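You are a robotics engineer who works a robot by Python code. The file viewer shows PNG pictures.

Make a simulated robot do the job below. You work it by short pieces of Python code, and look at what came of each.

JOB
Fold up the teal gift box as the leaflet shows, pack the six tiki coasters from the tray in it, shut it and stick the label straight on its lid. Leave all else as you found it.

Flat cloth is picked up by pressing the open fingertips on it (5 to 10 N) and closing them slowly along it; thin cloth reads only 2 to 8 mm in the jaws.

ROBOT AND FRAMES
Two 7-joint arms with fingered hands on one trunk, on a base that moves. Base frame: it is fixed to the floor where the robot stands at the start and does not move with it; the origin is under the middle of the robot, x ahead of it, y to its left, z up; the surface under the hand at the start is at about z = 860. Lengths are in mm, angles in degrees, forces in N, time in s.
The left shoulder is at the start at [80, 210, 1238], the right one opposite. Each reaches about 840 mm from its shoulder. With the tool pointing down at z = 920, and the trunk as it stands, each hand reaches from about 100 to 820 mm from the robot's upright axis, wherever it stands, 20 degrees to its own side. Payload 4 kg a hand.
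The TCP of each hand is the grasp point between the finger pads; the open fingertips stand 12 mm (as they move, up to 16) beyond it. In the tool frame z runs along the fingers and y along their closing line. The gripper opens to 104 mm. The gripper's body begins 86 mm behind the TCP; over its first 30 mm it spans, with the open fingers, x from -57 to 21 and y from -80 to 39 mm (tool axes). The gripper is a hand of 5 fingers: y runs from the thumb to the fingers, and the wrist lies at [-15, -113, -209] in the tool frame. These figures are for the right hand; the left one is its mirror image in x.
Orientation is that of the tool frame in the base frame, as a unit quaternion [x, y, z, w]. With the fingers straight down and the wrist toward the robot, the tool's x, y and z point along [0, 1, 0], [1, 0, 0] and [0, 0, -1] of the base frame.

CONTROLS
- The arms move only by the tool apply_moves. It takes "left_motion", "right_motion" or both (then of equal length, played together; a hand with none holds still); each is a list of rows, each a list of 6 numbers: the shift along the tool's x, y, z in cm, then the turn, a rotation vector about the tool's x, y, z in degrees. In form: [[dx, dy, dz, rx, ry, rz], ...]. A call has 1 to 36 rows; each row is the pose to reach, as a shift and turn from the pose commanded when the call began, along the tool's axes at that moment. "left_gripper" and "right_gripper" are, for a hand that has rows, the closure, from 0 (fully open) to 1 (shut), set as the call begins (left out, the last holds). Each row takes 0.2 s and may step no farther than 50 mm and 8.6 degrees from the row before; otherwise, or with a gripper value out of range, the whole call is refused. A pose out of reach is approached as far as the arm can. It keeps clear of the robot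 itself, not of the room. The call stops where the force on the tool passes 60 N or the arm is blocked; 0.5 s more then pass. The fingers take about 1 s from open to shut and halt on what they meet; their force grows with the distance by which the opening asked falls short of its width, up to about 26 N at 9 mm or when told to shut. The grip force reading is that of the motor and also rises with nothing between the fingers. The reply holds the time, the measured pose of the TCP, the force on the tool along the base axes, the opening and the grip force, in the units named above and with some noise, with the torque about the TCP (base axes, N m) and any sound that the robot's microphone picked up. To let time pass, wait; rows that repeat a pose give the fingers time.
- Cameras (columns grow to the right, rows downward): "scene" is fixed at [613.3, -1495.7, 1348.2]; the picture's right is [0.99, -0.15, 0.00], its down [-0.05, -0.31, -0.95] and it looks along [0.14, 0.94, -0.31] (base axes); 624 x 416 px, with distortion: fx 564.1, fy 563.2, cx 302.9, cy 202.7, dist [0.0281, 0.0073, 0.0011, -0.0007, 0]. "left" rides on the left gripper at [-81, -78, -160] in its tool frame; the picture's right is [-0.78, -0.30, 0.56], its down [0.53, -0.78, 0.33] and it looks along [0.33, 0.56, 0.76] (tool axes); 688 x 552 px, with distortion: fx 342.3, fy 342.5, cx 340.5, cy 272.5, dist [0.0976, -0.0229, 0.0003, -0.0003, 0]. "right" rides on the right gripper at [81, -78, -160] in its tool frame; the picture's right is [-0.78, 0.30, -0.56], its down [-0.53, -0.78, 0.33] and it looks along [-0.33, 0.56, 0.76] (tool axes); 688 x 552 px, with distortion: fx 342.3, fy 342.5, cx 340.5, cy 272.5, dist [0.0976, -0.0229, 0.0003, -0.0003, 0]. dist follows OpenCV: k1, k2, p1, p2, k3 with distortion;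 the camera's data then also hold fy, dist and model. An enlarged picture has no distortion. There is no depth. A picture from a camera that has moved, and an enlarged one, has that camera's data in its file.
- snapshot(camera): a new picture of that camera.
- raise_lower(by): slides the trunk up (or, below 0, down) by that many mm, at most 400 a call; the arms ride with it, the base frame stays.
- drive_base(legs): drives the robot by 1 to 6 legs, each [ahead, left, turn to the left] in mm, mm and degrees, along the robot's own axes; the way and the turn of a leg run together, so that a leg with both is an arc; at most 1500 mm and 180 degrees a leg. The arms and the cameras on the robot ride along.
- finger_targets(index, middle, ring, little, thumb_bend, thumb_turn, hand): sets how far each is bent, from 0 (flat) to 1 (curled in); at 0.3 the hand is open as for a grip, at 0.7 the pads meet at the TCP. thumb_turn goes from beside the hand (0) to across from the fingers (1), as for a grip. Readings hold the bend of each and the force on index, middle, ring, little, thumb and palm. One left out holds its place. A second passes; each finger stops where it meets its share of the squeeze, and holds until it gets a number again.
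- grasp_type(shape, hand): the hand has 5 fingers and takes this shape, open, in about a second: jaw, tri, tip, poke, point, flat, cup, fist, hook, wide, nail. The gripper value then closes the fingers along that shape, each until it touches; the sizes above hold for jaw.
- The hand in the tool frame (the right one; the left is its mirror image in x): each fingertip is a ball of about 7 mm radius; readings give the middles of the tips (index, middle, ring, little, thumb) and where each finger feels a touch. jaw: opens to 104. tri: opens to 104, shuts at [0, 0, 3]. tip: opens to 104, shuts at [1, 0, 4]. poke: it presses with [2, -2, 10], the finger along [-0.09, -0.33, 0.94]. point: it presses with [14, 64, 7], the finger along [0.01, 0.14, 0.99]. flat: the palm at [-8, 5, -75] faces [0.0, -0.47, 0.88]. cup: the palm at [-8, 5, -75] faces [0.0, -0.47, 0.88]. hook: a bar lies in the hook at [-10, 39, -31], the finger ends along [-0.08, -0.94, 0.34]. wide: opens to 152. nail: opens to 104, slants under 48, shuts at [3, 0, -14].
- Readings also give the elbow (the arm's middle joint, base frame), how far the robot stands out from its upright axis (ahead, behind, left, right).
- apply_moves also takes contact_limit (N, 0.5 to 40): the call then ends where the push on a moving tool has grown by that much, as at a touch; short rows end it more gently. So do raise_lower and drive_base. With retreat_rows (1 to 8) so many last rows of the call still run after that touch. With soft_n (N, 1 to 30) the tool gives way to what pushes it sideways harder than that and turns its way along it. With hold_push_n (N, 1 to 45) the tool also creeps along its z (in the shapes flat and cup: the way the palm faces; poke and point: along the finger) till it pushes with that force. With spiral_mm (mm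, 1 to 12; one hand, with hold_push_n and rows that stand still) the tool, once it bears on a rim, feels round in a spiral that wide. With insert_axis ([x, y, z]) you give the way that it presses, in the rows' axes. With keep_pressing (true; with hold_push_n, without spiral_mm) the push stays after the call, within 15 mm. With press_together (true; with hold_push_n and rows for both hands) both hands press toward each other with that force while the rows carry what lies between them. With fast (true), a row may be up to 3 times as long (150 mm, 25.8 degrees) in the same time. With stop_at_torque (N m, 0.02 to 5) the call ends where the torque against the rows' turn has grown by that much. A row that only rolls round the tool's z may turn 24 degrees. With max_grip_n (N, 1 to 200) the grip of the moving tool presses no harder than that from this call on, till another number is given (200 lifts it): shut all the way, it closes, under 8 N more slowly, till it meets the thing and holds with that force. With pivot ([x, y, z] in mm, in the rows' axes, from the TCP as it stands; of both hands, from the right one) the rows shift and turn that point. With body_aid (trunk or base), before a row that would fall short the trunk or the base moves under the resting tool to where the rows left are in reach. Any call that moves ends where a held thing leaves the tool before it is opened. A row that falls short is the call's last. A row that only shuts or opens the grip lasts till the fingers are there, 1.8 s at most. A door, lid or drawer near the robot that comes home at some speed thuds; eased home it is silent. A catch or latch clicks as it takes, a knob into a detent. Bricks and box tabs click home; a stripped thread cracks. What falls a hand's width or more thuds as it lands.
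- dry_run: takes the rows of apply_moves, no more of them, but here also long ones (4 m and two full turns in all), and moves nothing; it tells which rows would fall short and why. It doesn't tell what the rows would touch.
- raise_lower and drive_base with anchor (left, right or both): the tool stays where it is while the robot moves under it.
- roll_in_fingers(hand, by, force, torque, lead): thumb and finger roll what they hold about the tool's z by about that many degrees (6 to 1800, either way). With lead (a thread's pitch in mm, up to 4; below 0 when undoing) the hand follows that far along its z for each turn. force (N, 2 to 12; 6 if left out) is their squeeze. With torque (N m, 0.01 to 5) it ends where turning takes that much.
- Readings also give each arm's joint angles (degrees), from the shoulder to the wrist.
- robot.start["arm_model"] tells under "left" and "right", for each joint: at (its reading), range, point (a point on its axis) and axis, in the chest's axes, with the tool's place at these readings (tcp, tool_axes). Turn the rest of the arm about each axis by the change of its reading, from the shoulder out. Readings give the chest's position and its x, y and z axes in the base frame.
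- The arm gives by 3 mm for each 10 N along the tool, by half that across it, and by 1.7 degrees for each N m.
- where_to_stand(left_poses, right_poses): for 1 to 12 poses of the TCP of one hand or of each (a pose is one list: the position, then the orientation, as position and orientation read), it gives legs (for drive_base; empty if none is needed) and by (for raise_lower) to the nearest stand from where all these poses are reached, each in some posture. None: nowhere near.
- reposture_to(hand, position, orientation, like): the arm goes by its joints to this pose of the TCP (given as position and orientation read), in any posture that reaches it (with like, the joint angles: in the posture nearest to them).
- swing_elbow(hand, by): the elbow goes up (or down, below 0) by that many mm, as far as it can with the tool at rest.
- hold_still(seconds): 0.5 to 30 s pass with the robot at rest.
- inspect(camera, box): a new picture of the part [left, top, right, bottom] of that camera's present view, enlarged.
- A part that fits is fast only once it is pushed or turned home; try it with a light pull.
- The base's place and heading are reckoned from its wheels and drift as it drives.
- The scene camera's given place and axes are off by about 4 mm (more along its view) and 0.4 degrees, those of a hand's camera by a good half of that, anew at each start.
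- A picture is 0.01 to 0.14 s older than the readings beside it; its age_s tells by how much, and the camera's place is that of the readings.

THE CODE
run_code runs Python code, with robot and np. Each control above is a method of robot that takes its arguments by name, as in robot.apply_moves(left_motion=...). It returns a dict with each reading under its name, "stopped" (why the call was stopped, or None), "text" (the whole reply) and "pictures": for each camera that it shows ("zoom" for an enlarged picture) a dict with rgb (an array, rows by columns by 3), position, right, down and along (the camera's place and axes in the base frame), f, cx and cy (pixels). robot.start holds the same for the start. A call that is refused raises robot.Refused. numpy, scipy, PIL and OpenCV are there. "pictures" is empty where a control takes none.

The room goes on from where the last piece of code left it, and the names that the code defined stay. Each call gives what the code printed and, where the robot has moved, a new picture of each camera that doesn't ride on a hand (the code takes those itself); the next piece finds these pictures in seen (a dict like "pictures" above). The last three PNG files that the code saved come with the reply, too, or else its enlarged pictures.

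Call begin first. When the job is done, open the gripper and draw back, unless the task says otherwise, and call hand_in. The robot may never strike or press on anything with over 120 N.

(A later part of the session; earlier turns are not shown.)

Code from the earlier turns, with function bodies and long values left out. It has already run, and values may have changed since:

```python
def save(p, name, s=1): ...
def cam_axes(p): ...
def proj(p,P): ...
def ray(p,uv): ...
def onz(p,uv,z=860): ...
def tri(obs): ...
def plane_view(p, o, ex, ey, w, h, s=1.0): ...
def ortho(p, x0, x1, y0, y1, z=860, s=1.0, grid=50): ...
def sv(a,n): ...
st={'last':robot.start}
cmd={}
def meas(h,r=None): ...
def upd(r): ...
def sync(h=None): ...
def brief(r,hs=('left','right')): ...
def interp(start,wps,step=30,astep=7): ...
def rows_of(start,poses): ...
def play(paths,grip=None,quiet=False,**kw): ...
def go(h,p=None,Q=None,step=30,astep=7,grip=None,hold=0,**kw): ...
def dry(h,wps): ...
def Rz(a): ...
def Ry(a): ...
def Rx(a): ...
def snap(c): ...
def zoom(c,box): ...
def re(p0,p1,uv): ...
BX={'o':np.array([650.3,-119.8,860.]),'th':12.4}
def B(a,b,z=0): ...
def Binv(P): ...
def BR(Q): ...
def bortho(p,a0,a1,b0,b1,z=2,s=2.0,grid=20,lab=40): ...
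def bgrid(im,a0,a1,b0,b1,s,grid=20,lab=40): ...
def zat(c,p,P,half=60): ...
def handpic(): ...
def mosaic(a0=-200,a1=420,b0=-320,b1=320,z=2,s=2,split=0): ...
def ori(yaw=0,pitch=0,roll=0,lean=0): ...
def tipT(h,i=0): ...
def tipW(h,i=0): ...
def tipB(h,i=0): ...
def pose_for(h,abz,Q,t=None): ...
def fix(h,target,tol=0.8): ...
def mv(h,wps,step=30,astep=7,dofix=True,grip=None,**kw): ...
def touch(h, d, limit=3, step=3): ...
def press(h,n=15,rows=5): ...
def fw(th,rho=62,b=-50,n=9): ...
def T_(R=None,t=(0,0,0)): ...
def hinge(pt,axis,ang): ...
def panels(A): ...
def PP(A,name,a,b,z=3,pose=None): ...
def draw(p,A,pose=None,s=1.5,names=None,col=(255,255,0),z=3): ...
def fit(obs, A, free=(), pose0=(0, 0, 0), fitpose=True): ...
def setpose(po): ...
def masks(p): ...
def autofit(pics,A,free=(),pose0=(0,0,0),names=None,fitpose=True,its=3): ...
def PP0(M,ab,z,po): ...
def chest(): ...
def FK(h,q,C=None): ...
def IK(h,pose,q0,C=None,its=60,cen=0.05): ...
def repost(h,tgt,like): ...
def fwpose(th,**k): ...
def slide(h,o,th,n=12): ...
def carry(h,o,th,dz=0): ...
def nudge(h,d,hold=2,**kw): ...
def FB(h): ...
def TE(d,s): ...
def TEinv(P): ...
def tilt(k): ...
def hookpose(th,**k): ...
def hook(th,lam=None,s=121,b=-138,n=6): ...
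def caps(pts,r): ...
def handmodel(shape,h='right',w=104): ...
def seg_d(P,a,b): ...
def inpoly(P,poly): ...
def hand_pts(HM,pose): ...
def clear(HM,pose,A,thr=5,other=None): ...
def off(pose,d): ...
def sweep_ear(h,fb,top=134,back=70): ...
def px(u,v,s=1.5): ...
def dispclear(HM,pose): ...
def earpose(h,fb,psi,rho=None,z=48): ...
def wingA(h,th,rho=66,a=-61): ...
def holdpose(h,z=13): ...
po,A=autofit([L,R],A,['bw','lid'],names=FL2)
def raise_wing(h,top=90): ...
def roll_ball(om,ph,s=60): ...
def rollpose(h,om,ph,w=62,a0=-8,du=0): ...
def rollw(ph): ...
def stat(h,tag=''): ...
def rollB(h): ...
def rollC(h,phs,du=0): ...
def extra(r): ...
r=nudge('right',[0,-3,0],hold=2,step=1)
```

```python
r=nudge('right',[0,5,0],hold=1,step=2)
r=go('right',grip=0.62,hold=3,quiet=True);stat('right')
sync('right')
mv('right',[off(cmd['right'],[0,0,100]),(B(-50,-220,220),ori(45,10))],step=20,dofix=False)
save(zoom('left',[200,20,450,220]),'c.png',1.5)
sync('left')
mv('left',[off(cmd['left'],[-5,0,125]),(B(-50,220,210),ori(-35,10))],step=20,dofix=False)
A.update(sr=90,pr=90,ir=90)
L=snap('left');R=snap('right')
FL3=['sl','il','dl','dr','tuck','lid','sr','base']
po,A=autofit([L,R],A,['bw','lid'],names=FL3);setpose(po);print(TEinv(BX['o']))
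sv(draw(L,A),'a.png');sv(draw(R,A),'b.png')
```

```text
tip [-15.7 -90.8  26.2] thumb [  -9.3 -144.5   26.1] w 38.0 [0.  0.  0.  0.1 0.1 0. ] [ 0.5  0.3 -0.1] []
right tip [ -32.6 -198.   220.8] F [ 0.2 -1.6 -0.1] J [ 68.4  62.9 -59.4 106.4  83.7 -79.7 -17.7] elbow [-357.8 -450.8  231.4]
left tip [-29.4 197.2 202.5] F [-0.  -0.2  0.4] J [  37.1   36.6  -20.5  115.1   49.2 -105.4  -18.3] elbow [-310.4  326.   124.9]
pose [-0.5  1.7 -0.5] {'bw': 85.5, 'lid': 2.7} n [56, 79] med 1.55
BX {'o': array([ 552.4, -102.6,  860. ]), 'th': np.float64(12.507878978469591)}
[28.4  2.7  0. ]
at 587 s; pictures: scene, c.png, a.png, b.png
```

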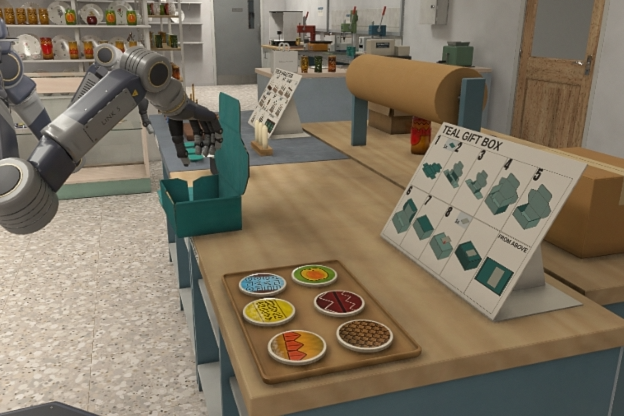

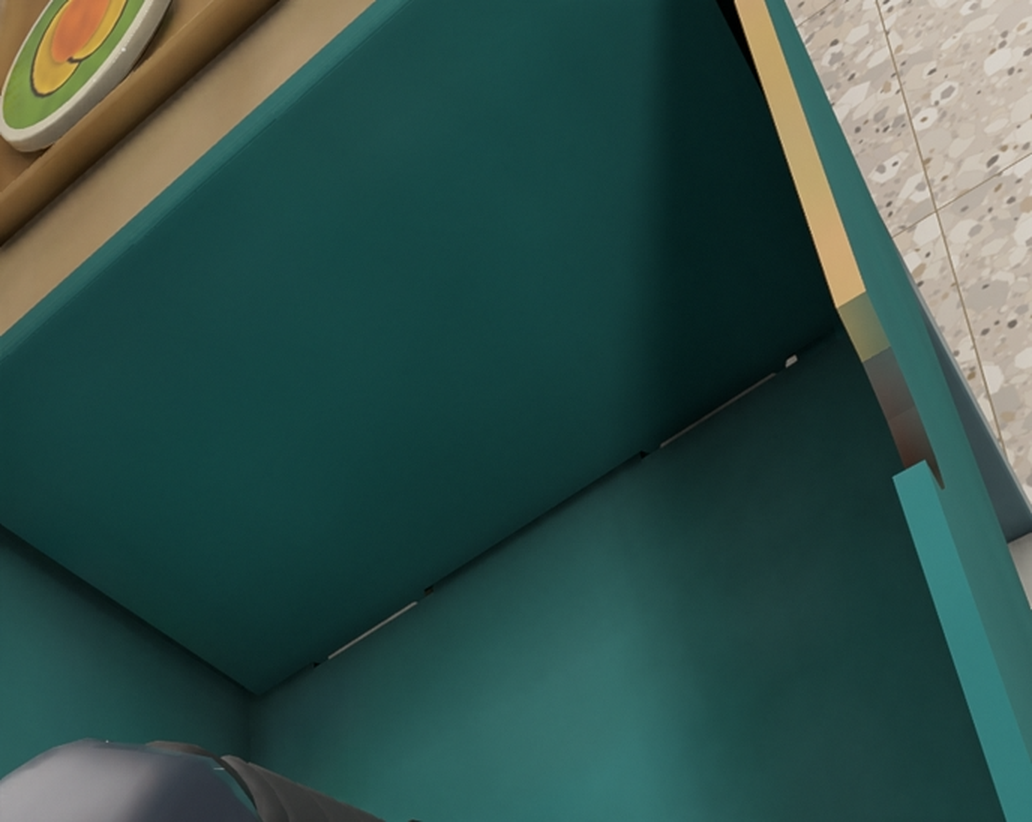

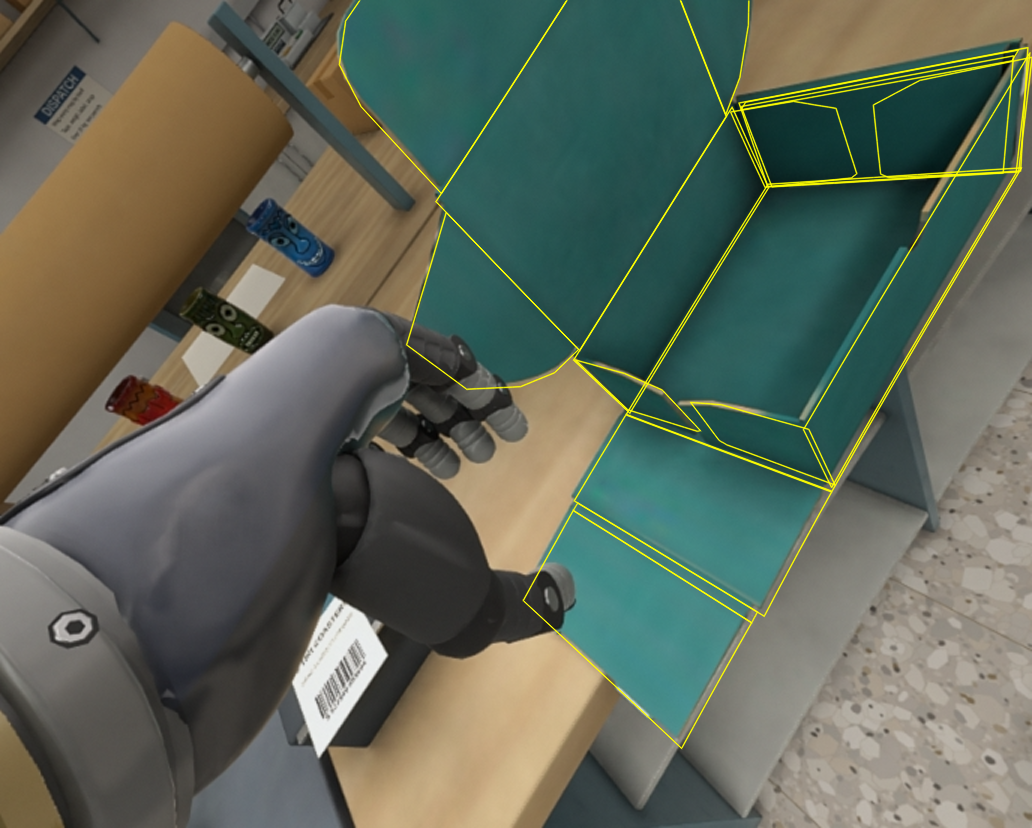

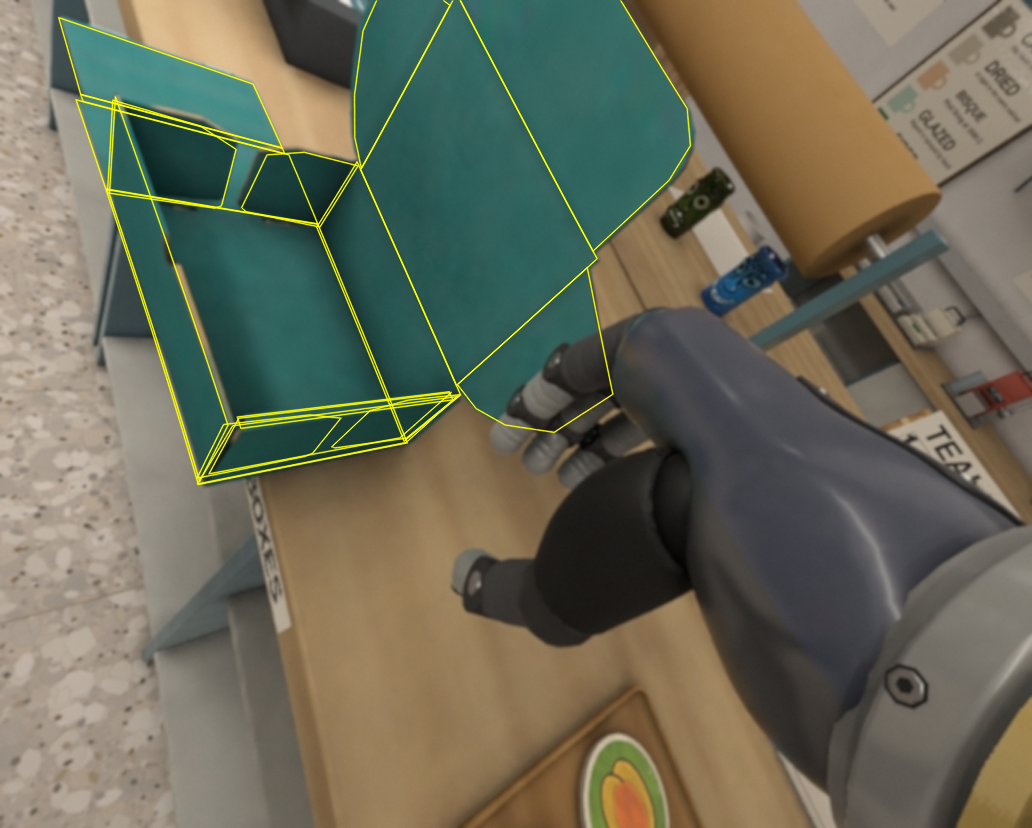

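```python
def holdpose(h,z=13): 
    s=1 if h=='left' else -1
    return (B(3,s*39,z),ori(-s*78,0))
r=upd(robot.grasp_type(shape='point',hand='left'))
mv('right',[(B(-20,-110,190),ori(65,0)),holdpose('right',140),holdpose('right',30)],grip=0.52)
r=touch('right',[0,0,-25],3)
r=press('right',20)
w0=wingA('left',-11)
print(dry('left',[off(w0,[-70,40,150]),off(w0,[-60,0,0]),w0]+[wingA('left',t) for t in(30,60,90)]))
ok=mv('left',[off(w0,[-70,40,150]),off(w0,[-60,0,0])])
if ok: mv('left',[w0],step=10)
L=snap('left');sv(draw(L,A),'a.png');R=snap('right');sv(draw(R,A),'b.png')
```

```text
right tip [ 3.4 -6.5 28.9] F [-0.9 -0.8  0.5] J [ 31.7  56.4 -74.4  75.5  78.5 -66.4 -44.4] elbow [-233.9 -348.1  205.3]
R p [ 563.9 -140.2  874.4] cmd-p [0. 0. 0.] dR 0.0 F [-0.1  0.  -0.1] w 49.9 ff [0.1 0.  0.  0.  0.  0.1]
STOPPED: stopped in row 8 (right hand): the force on the tool changed by as much as was asked; the commanded pose now lies on the row's line, as far along as the tool got
  >> right joints allow a turn about the tool's z of: [220.0, -110.0] | stopped in row 8 (right hand): the force on the tool changed by as much as was asked; the commanded pose now lies on the row's line, as far along as the tool got
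right touch tip [ 3.5 -6.9 10.7]
R p [ 564.3 -138.4  874.1] cmd-p [0. 0. 0.] dR 0.0 F [-0.4 -2.4 20.2] w 50.2 ff [ 6.3  0.6  0.   0.1 13.2  0. ]
  >> right joints allow a turn about the tool's z of: [220.0, -100.0]
tip [ 3.9 -6.   9.8]
every row is in reach
left fingertips at the last pose, as now bent (base frame): [[461.0, 9.0, 917.0], [374.0, 28.0, 894.0], [367.0, 43.0, 895.0], [364.0, 55.0, 897.0], [421.0, 3.0, 906.0]]
left tip [-119.9  183.4  -21.1] F [-0.1  0.  -0.7] J [  72.5  -26.7  -10.4   68.3  107.1  -85.  -141.2] elbow [-486.4   71.3  117.7]
left tip [-61.  182.  -19.4] F [ 0.8 -0.1 -0.2] J [  76.6  -21.7  -25.    64.9  111.5  -75.1 -142.8] elbow [-474.1   91.2  102.9]
at 606 s; pictures: scene, a.png, b.png
```

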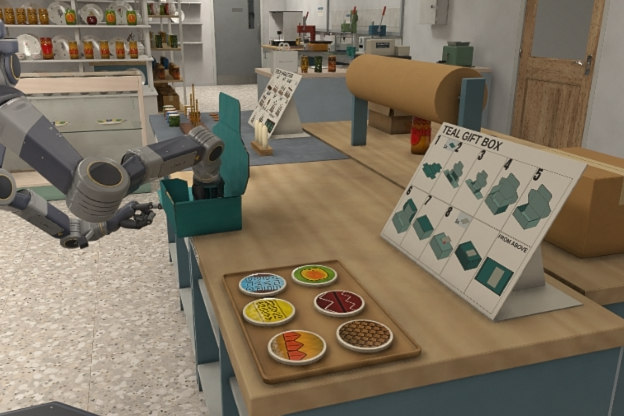

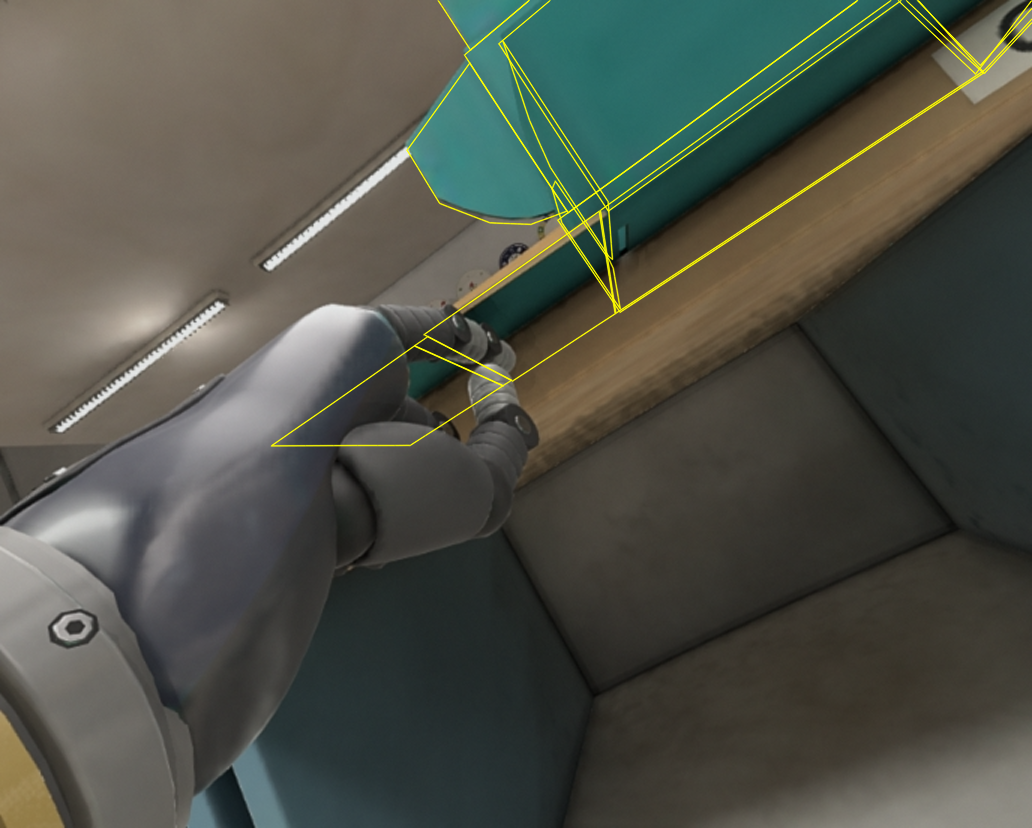

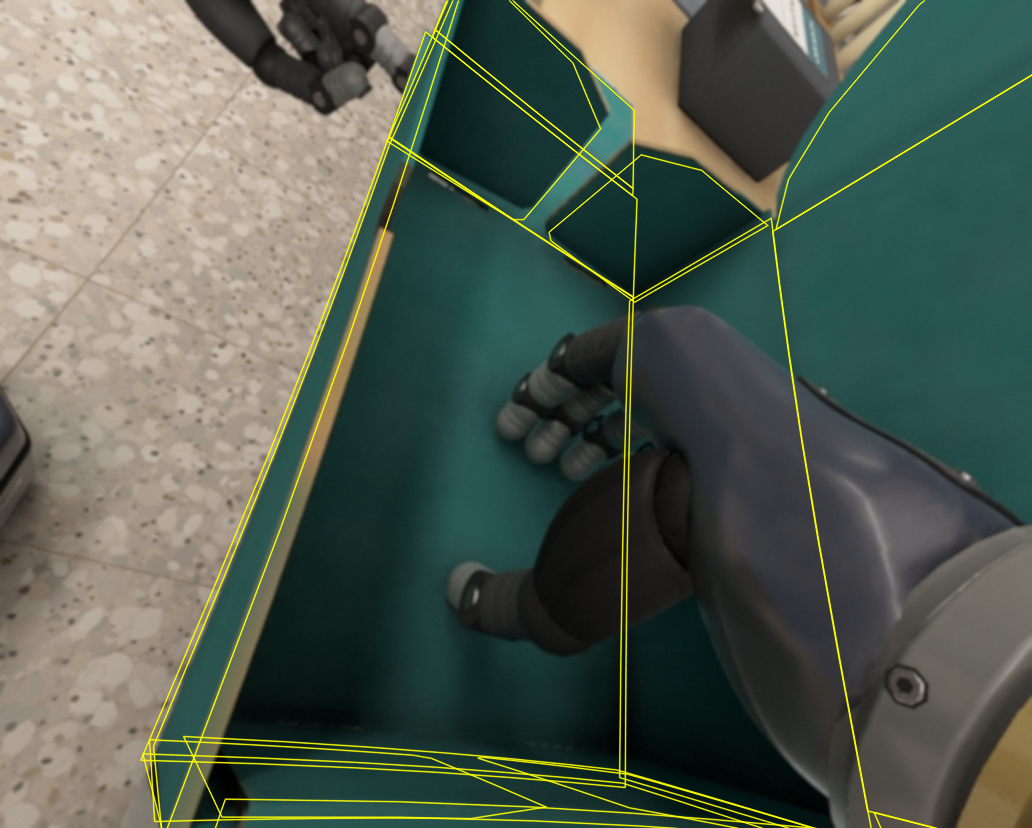

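```python
raise_wing('left')
for t in (93,96):
    if st['last']['left_finger forces'][0]>4: break
    r=play({'left':interp(cmd['left'],[wingA('left',t)],step=8)},quiet=True);print(t,tipB('left'),r['left_finger forces'],FB('left'))
R=snap('right');sv(draw(R,dict(A,sl=90)),'a.png')
r=play({'left':interp(cmd['left'],[wingA('left',p) for p in (85,75,65,55,45,35)],step=10)},quiet=True);print(r['left_finger forces'])
r=nudge('left',[-50,0,0],step=15)
L=snap('left');sv(draw(L,dict(A,sl=60)),'b.png')
p0=rollpose('left',48,0)
mv('left',[off(cmd['left'],[-20,120,60]),off(p0,[-100,40,20])],dofix=False)
r=upd(robot.grasp_type(shape='jaw',hand='left'))
r=go('left',grip=1-62/104,hold=5,quiet=True);print(r['left_fingertips'],r['left_joint angles']);sync('left')
print(dry('left',[off(p0,[0,30,10]),p0]+[rollpose('left',90,ph) for ph in(25,60,90)]+[rollpose('left',90,ph,rollw(ph)) for ph in(135,180)]))
print(dispclear(handmodel('jaw','left',62),off(p0,[0,30,10])))
```

```text
30 [-61.4 180.2  29. ] [2.0, 0.0, 0.0, 0.1, 0.0, 0.0] [ 0.6 -0.1 -2.7]
70 [-61.2 150.3  59.7] [1.7, 0.0, 0.0, 0.0, 0.0, 0.0] [-0.3  0.7 -1.6]
82 [-59.6 136.   66.4] [1.4, 0.1, 0.0, 0.0, 0.0, 0.0] [-0.4 -0.  -0.8]
86 [-59.5 130.9  67.7] [1.3, 0.1, 0.1, 0.0, 0.1, 0.0] [ 0.2  1.5 -0.7]
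90 [-61.7 127.2  68.3] [1.3, 0.0, 0.1, 0.0, 0.0, 0.0] [1.1 0.9 0.6]
93 [-62.  125.8  66.6] [1.6, 0.0, 0.0, 0.0, 0.1, 0.0] [0.7 0.9 0.1]
96 [-60.7 120.7  65.1] [2.8, 0.0, 0.1, 0.0, 0.0, 0.0] [ 0.3  2.7 -0.2]
[0.0, 0.0, 0.0, 0.0, 0.1, 0.0]
left tip [-122.   247.2  145. ] F [-0.2  0.   0.1] J [  64.5   43.   -46.7   60.9  109.5 -115.3  -91.6] elbow [-367.1  398.6  150.7]
[[-6.6, 38.0, 4.0], [10.5, 38.0, 4.4], [26.9, 37.5, 0.6], [41.5, 35.3, -10.6], [0.5, -39.8, 2.5]] [64.6, 43.0, -46.7, 61.0, 109.4, -115.3, -91.6]
every row is in reach
left fingertips at the last pose, as now bent (base frame): [[522.0, -30.0, 884.0], [539.0, -26.0, 885.0], [555.0, -23.0, 889.0], [568.0, -17.0, 900.0], [512.0, 47.0, 886.0]]
82
at 626 s; pictures: scene, a.png, b.png
```

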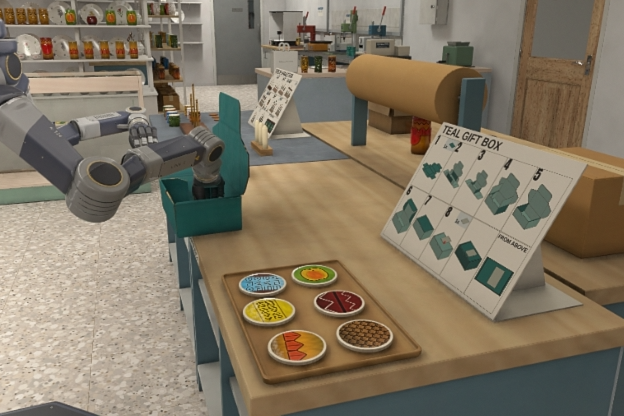

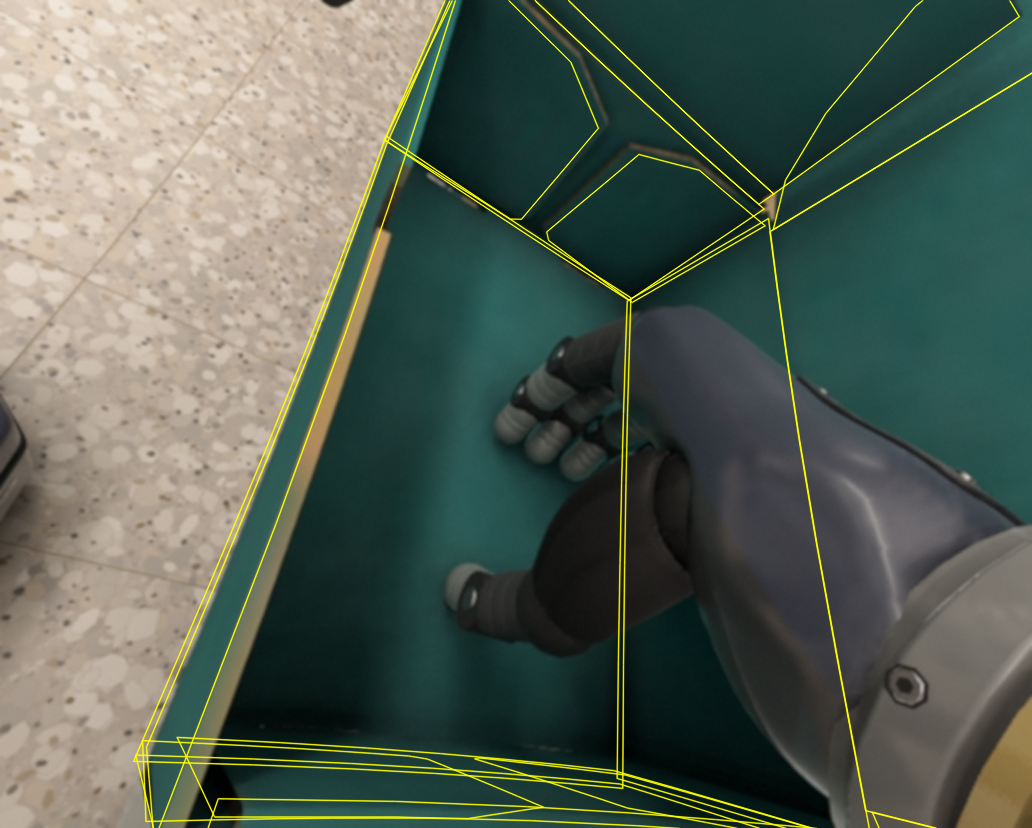

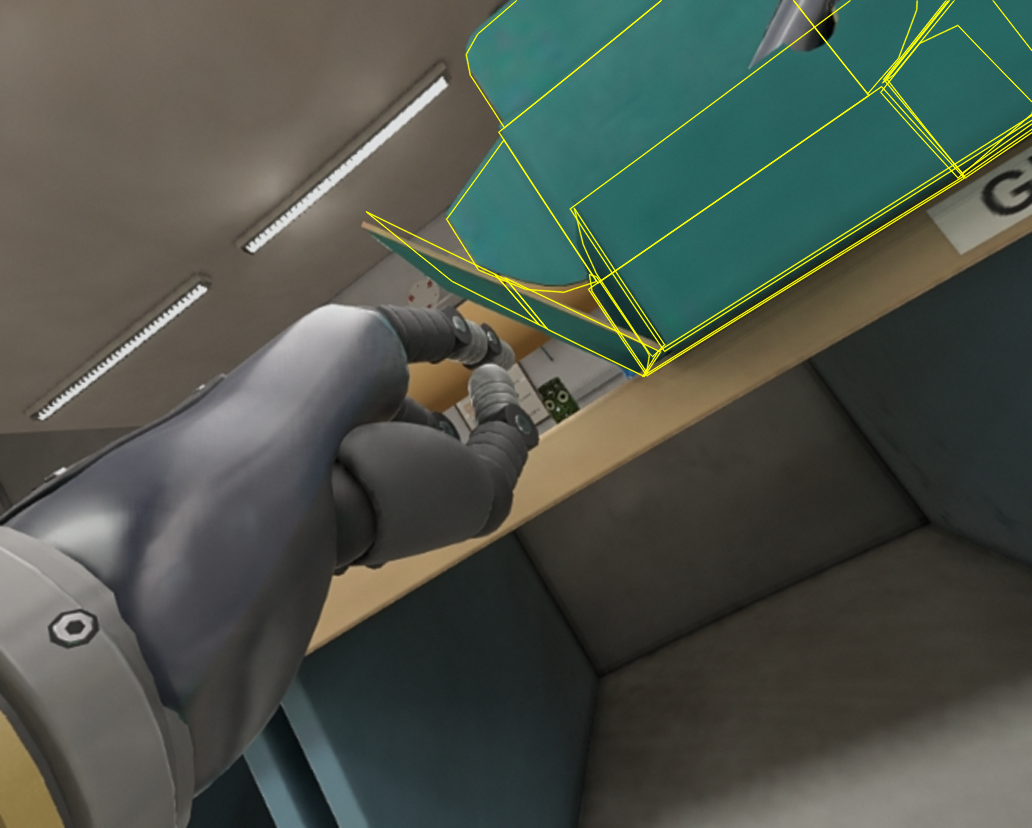

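```python
mv('left',[off(p0,[0,30,10]),p0],step=20)
def rollB(h,du=0):
    for seg in ([(58,0),(66,5),(74,12),(82,18),(90,25)],[(90,35),(90,45),(90,55),(90,65)],[(90,73),(90,81),(90,90)]):
        r=play({h:interp(cmd[h],[rollpose(h,*p,du=du) for p in seg],step=8)},quiet=True);stat(h,seg[-1])
        if r['stopped'] or 'short' in r['text'] or max(r[h+'_finger forces'])>8: return False
    return True
ok=rollB('left',du=1.5)
AA=dict(A,sl=90,pl=45,il=45)
R=snap('right');sv(draw(R,AA),'a.png');L=snap('left');sv(draw(L,AA),'b.png')
```

```text
left tip [-16.7 225.2 108.1] F [-0.4  1.3 -0.2] J [  45.9   55.1  -51.3   36.8  116.4 -105.8 -102.4] elbow [-284.9  401.6  195.8]
(90, 25) tip [-13.1  97.8 150.9] thumb [ -6.  172.3 128.4] w 61.0 [0.  1.1 0.  0.  0.  0. ] [-0.1  0.7  0.3] []
(90, 65) tip [-15.2  60.8 123.9] thumb [ -7.7 137.4 110. ] w 61.7 [1.9 0.  0.  0.  0.1 0. ] [-0.1  1.4  1.8] []
(90, 90) tip [-13.8  49.4  99.4] thumb [ -6.3 127.4  90.7] w 61.2 [0.  1.6 0.  0.1 0.  0.1] [-0.9  0.9  1.7] []
at 637 s; pictures: scene, a.png, b.png
```

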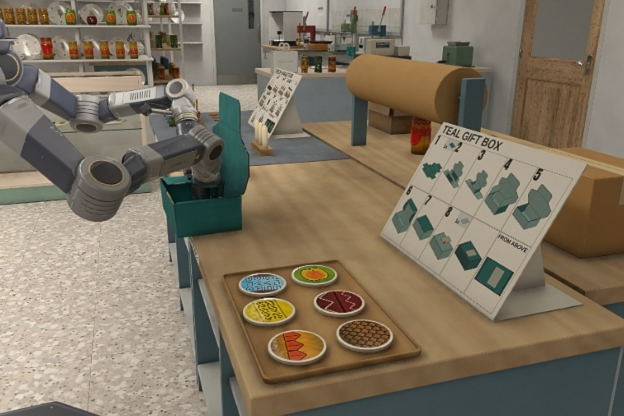

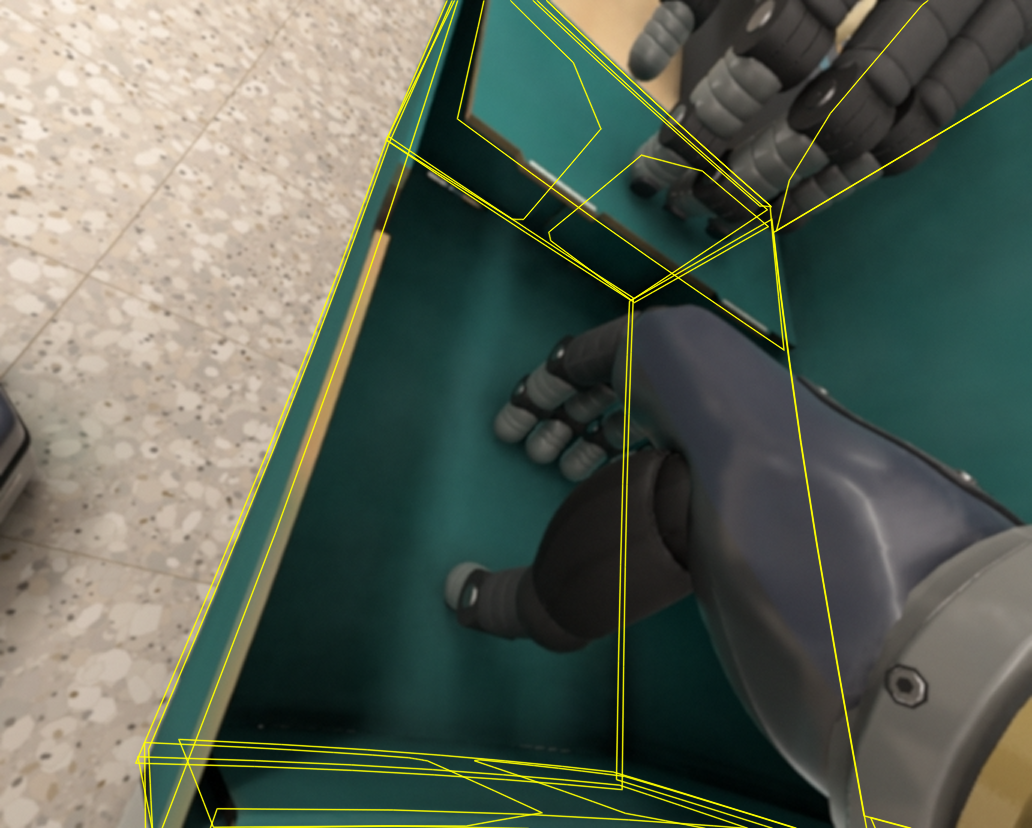

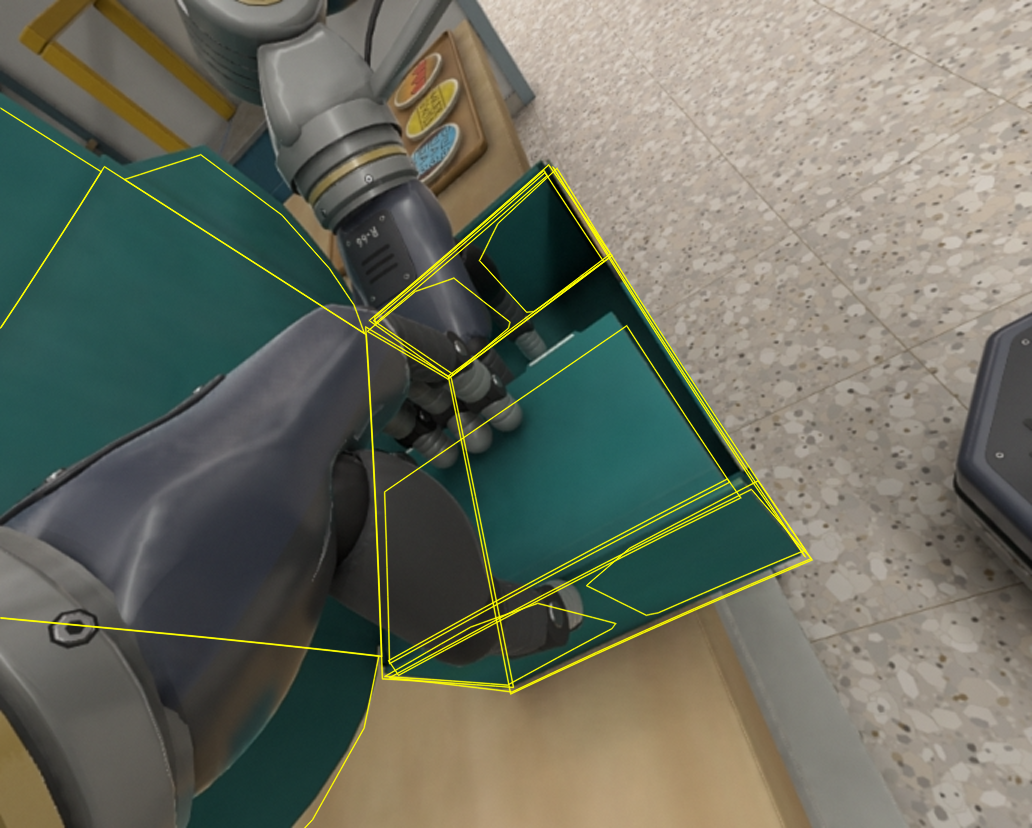

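```python
ok=rollC('left',[98,106,114,124,133,141,149,156,162],du=1.5)
AA=dict(A,sl=90,pl=81,il=81)
R=snap('right');sv(draw(R,AA,names=['il','base']),'a.png')
```

```text
98 tip [-12.8  48.6  89.2] thumb [ -5.3 126.7  81.2] w 61.8 [0.  1.6 0.1 0.  0.  0. ] [ 0.7 -0.1  1.9] []
106 tip [-13.1  49.   81.1] thumb [ -5.6 127.2  73.7] w 62.0 [0.1 1.5 0.  0.  0.  0. ] [-0.  -0.5  0.8] []
114 tip [-12.8  47.7  72.9] thumb [ -5.3 125.9  65.8] w 61.1 [0.1 1.  0.  0.  0.  0. ] [ 0.5 -0.6  1.5] []
124 tip [-12.5  58.8  63.1] thumb [ -6.6 123.4  57.3] w 51.5 [0.5 0.9 0.  0.  2.  0.1] [-0.3  1.3  1. ] []
L p [525.8 -13.3 916.7] cmd-p [0. 0. 0.] dR 0.0 F [ 0.6 -0.6  0.5] w 55.8 ff [1.1 0.5 0.  0.  0.  0.1]
STOPPED: stopped in row 2 (left hand): the held thing left the tool; the commanded pose is now the measured one
  >> left joints allow a turn about the tool's z of: [110.0, -220.0] | stopped in row 2 (left hand): the held thing left the tool; the commanded pose is now the measured one
133 tip [-12.8  57.5  56.4] thumb [ -6.7 128.8  50.6] w 55.8 [1.1 0.5 0.  0.  0.  0.1] [ 0.5 -0.7  0.5] []
at 644 s; pictures: scene, a.png
```

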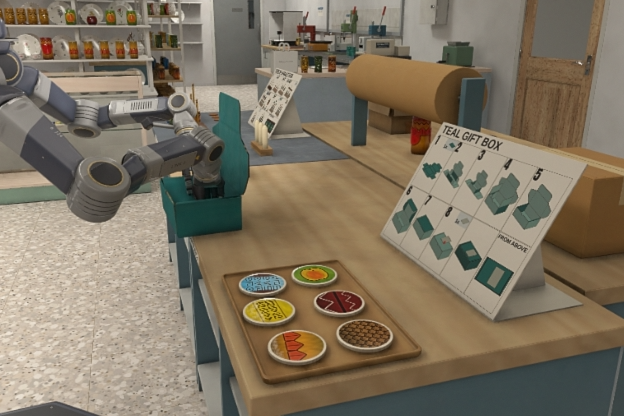

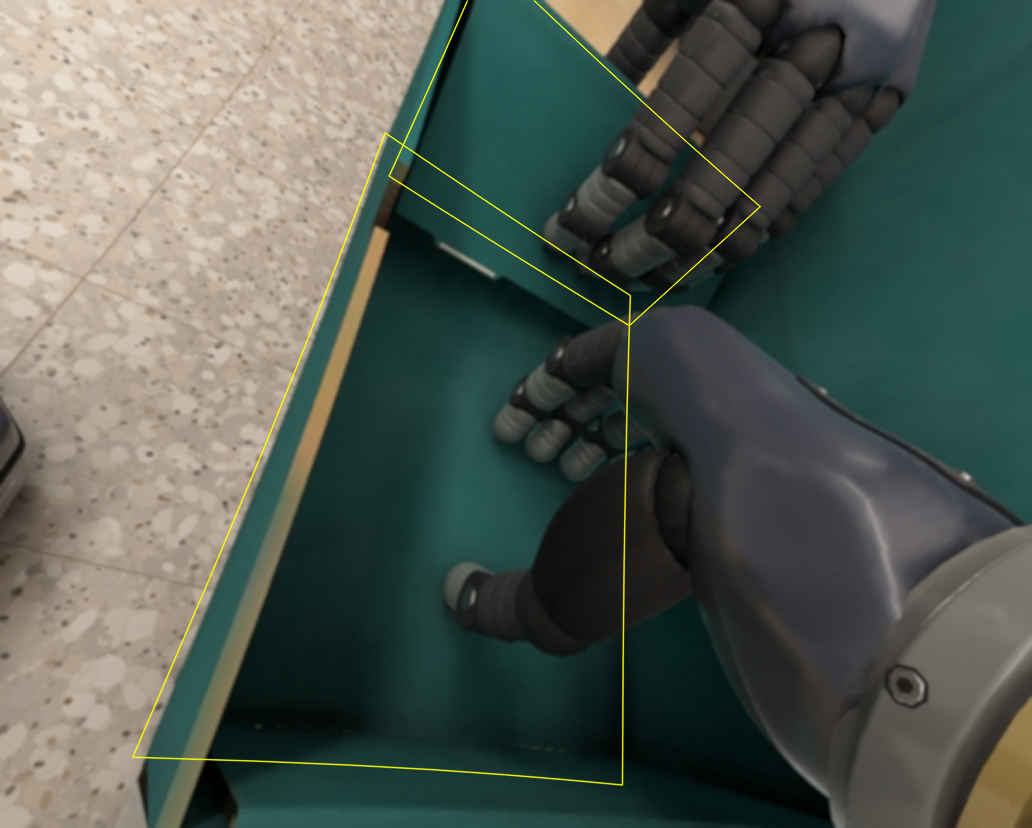

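```python
def rollC(h,phs,du=0):
    for ph in phs:
        w=rollw(ph)
        for _ in range(2):
            r=play({h:interp(cmd[h],[rollpose(h,90,ph,w,du=du)],step=6)},quiet=True)
            if not(r['stopped'] and 'held thing' in r['stopped']): break
        if abs(w-r[h+'_gripper_width'])>3.2: r=go(h,grip=float(1-w/104),hold=2,quiet=True)
        stat(h,ph)
        if (r['stopped'] and 'held thing' not in r['stopped']) or 'short' in r['text'] or max(r[h+'_finger forces'])>9: return False
    return True
ok=rollC('left',[141,149,156,162,167],du=3)
save(zoom('right',[240,40,540,280]),'a.png',1.5)
```

```text
141 tip [-14.4  65.3  45. ] thumb [ -8.  122.4  40.7] w 42.7 [1.1 0.7 0.  0.  3.  0. ] [-0.   2.2  0.6] []
L p [524.8 -10.6 901.6] cmd-p [0. 0. 0.] dR 0.0 F [ 0.7 -0.3  1.6] w 45.1 ff [1.2 0.5 0.1 0.  0.  0.1]
STOPPED: stopped in row 2 (left hand): the held thing left the tool; the commanded pose is now the measured one
  >> left joints allow a turn about the tool's z of: [110.0, -150.0] | stopped in row 2 (left hand): the held thing left the tool; the commanded pose is now the measured one
149 tip [-14.2  72.6  38.5] thumb [ -8.6 124.6  36.3] w 37.8 [1.2 0.4 0.  0.  2.  0.1] [ 0.1 -0.3  0.6] []
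L p [522.4  -6.  897.1] cmd-p [0. 0. 0.] dR 0.0 F [ 0.4 -1.4  0.6] w 41.3 ff [0.7 0.8 0.1 0.  0.  0.1]
STOPPED: stopped in row 1 (left hand): the held thing left the tool; the commanded pose is now the measured one
  >> left joints allow a turn about the tool's z of: [110.0, -150.0] | stopped in row 1 (left hand): the held thing left the tool; the commanded pose is now the measured one
156 tip [-13.4  76.1  36.5] thumb [ -7.2 124.9  33.4] w 34.2 [0.1 0.7 0.8 0.1 0.1 0. ] [-0.6 -0.5  1.8] []
L p [521.8  -4.4 895.6] cmd-p [0. 0. 0.] dR 0.0 F [ 0.1 -1.2  0.4] w 34.1 ff [0.8 0.5 0.1 0.1 0.  0. ]
STOPPED: stopped in row 1 (left hand): the held thing left the tool; the commanded pose is now the measured one
  >> left joints allow a turn about the tool's z of: [110.0, -150.0] | stopped in row 1 (left hand): the held thing left the tool; the commanded pose is now the measured one
162 tip [-14.   80.3  31.7] thumb [ -8.5 123.6  30.8] w 28.6 [0.3 0.6 0.3 0.  1.4 0. ] [0.6 0.6 1.5] []
L p [521.6  -1.  894. ] cmd-p [0. 0. 0.] dR 0.0 F [-0.1 -1.2  0.7] w 29.6 ff [0.7 0.6 0.1 0.  0.  0.1]
STOPPED: stopped in row 1 (left hand): the held thing left the tool; the commanded pose is now the measured one
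  >> left joints allow a turn about the tool's z of: [110.0, -150.0] | stopped in row 1 (left hand): the held thing left the tool; the commanded pose is now the measured one
167 tip [-14.2  85.2  30.3] thumb [ -7.3 122.8  29.2] w 24.3 [2.6 1.4 1.  0.  5.8 0. ] [-0.7  2.   0.8] []
at 659 s; pictures: scene, a.png
```

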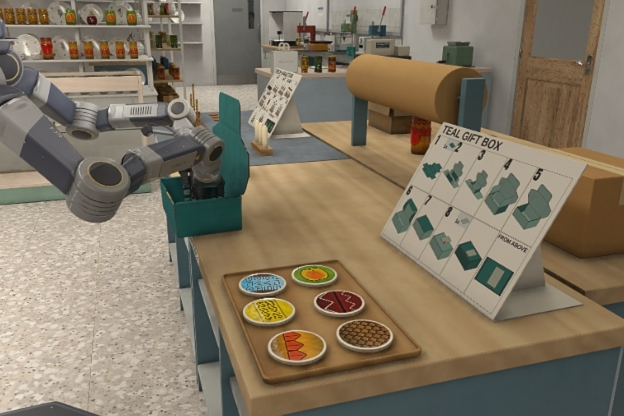

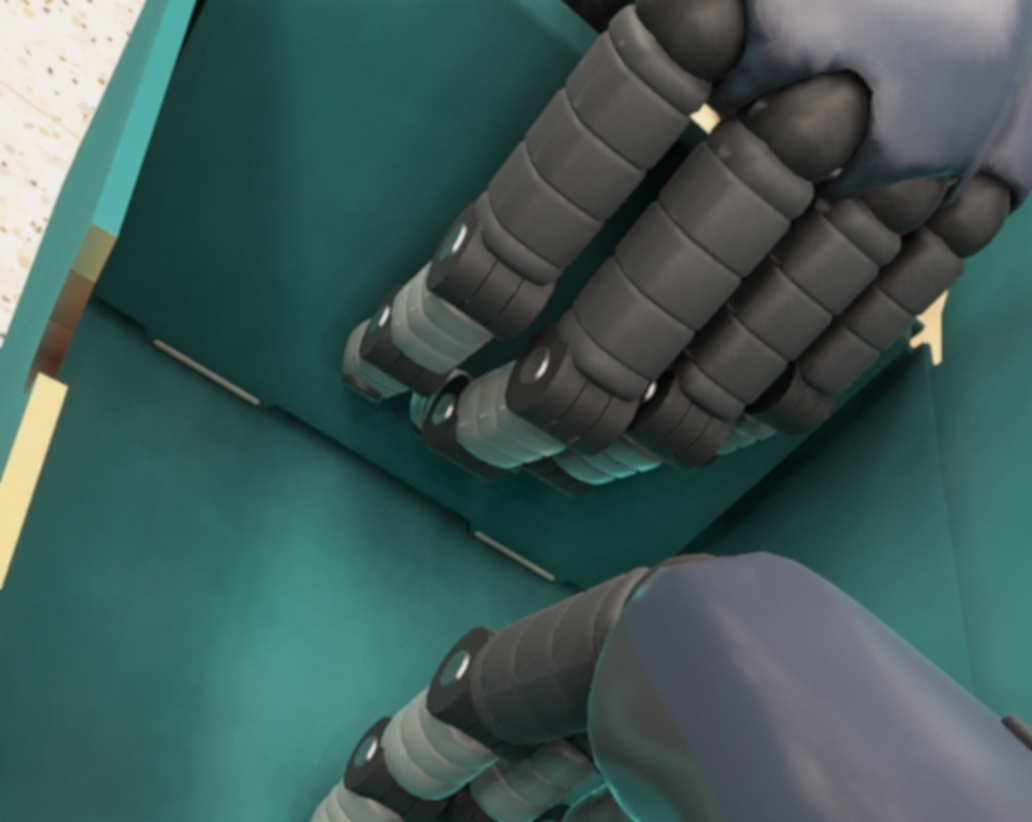

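```python
r=nudge('left',[0,3,0],hold=1,step=1.5);stat('left')
r=go('left',grip=1.0,hold=8,max_grip_n=200,quiet=True);stat('left')
for i in range(5):
    if st['last']['left_gripper_width']<9.5: break
    f=FB('left');r=nudge('left',[0,1.5 if f[1]>0 else 0,0.5 if f[2]>0 else 0],hold=5,step=1);stat('left')
save(zoom('right',[285,125,435,215]),'a.png',1.5)
if st['last']['left_gripper_width']<10.5:
    for g in (0.88,0.8):
        r=go('left',grip=g,hold=4,quiet=True);stat('left')
save(zoom('right',[285,125,435,215]),'b.png',1.5)
```

```text
tip [-15.3  85.   29.2] thumb [ -8.4 122.3  29. ] w 24.7 [2.8 1.6 1.2 0.  2.4 0. ] [ 0.5 -3.3  0.4] []
 tip [-14.6  94.1  30.1] thumb [ -8.7 121.9  29.8] w 17.7 [10.1  3.4  3.1  0.  19.7  0. ] [-0.9  3.3  0.2] []
 tip [-15.8  95.2  28.2] thumb [ -9.1 120.8  29.8] w 16.1 [ 9.9  3.1  2.6  0.1 18.9  0.1] [-0.7  2.7 -0.5] []
 tip [-12.4 100.8  29.1] thumb [ -9.2 120.2  29.8] w 8.6 [10.7  3.9  1.6  1.1 21.3  0. ] [-1.   4.   0.3] []
 tip [-14.2 100.3  30.1] thumb [-10.6 124.4  30.2] w 12.5 [0.2 0.  0.2 0.6 0.3 0. ] [ 0.1 -0.5  0.9] ['heard: click, click']
 tip [-15.5  94.5  28.7] thumb [ -9.2 128.8  28.3] w 19.3 [0. 0. 0. 0. 0. 0.] [ 1.   0.4 -0.5] []
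at 671 s; pictures: scene, a.png, b.png
```

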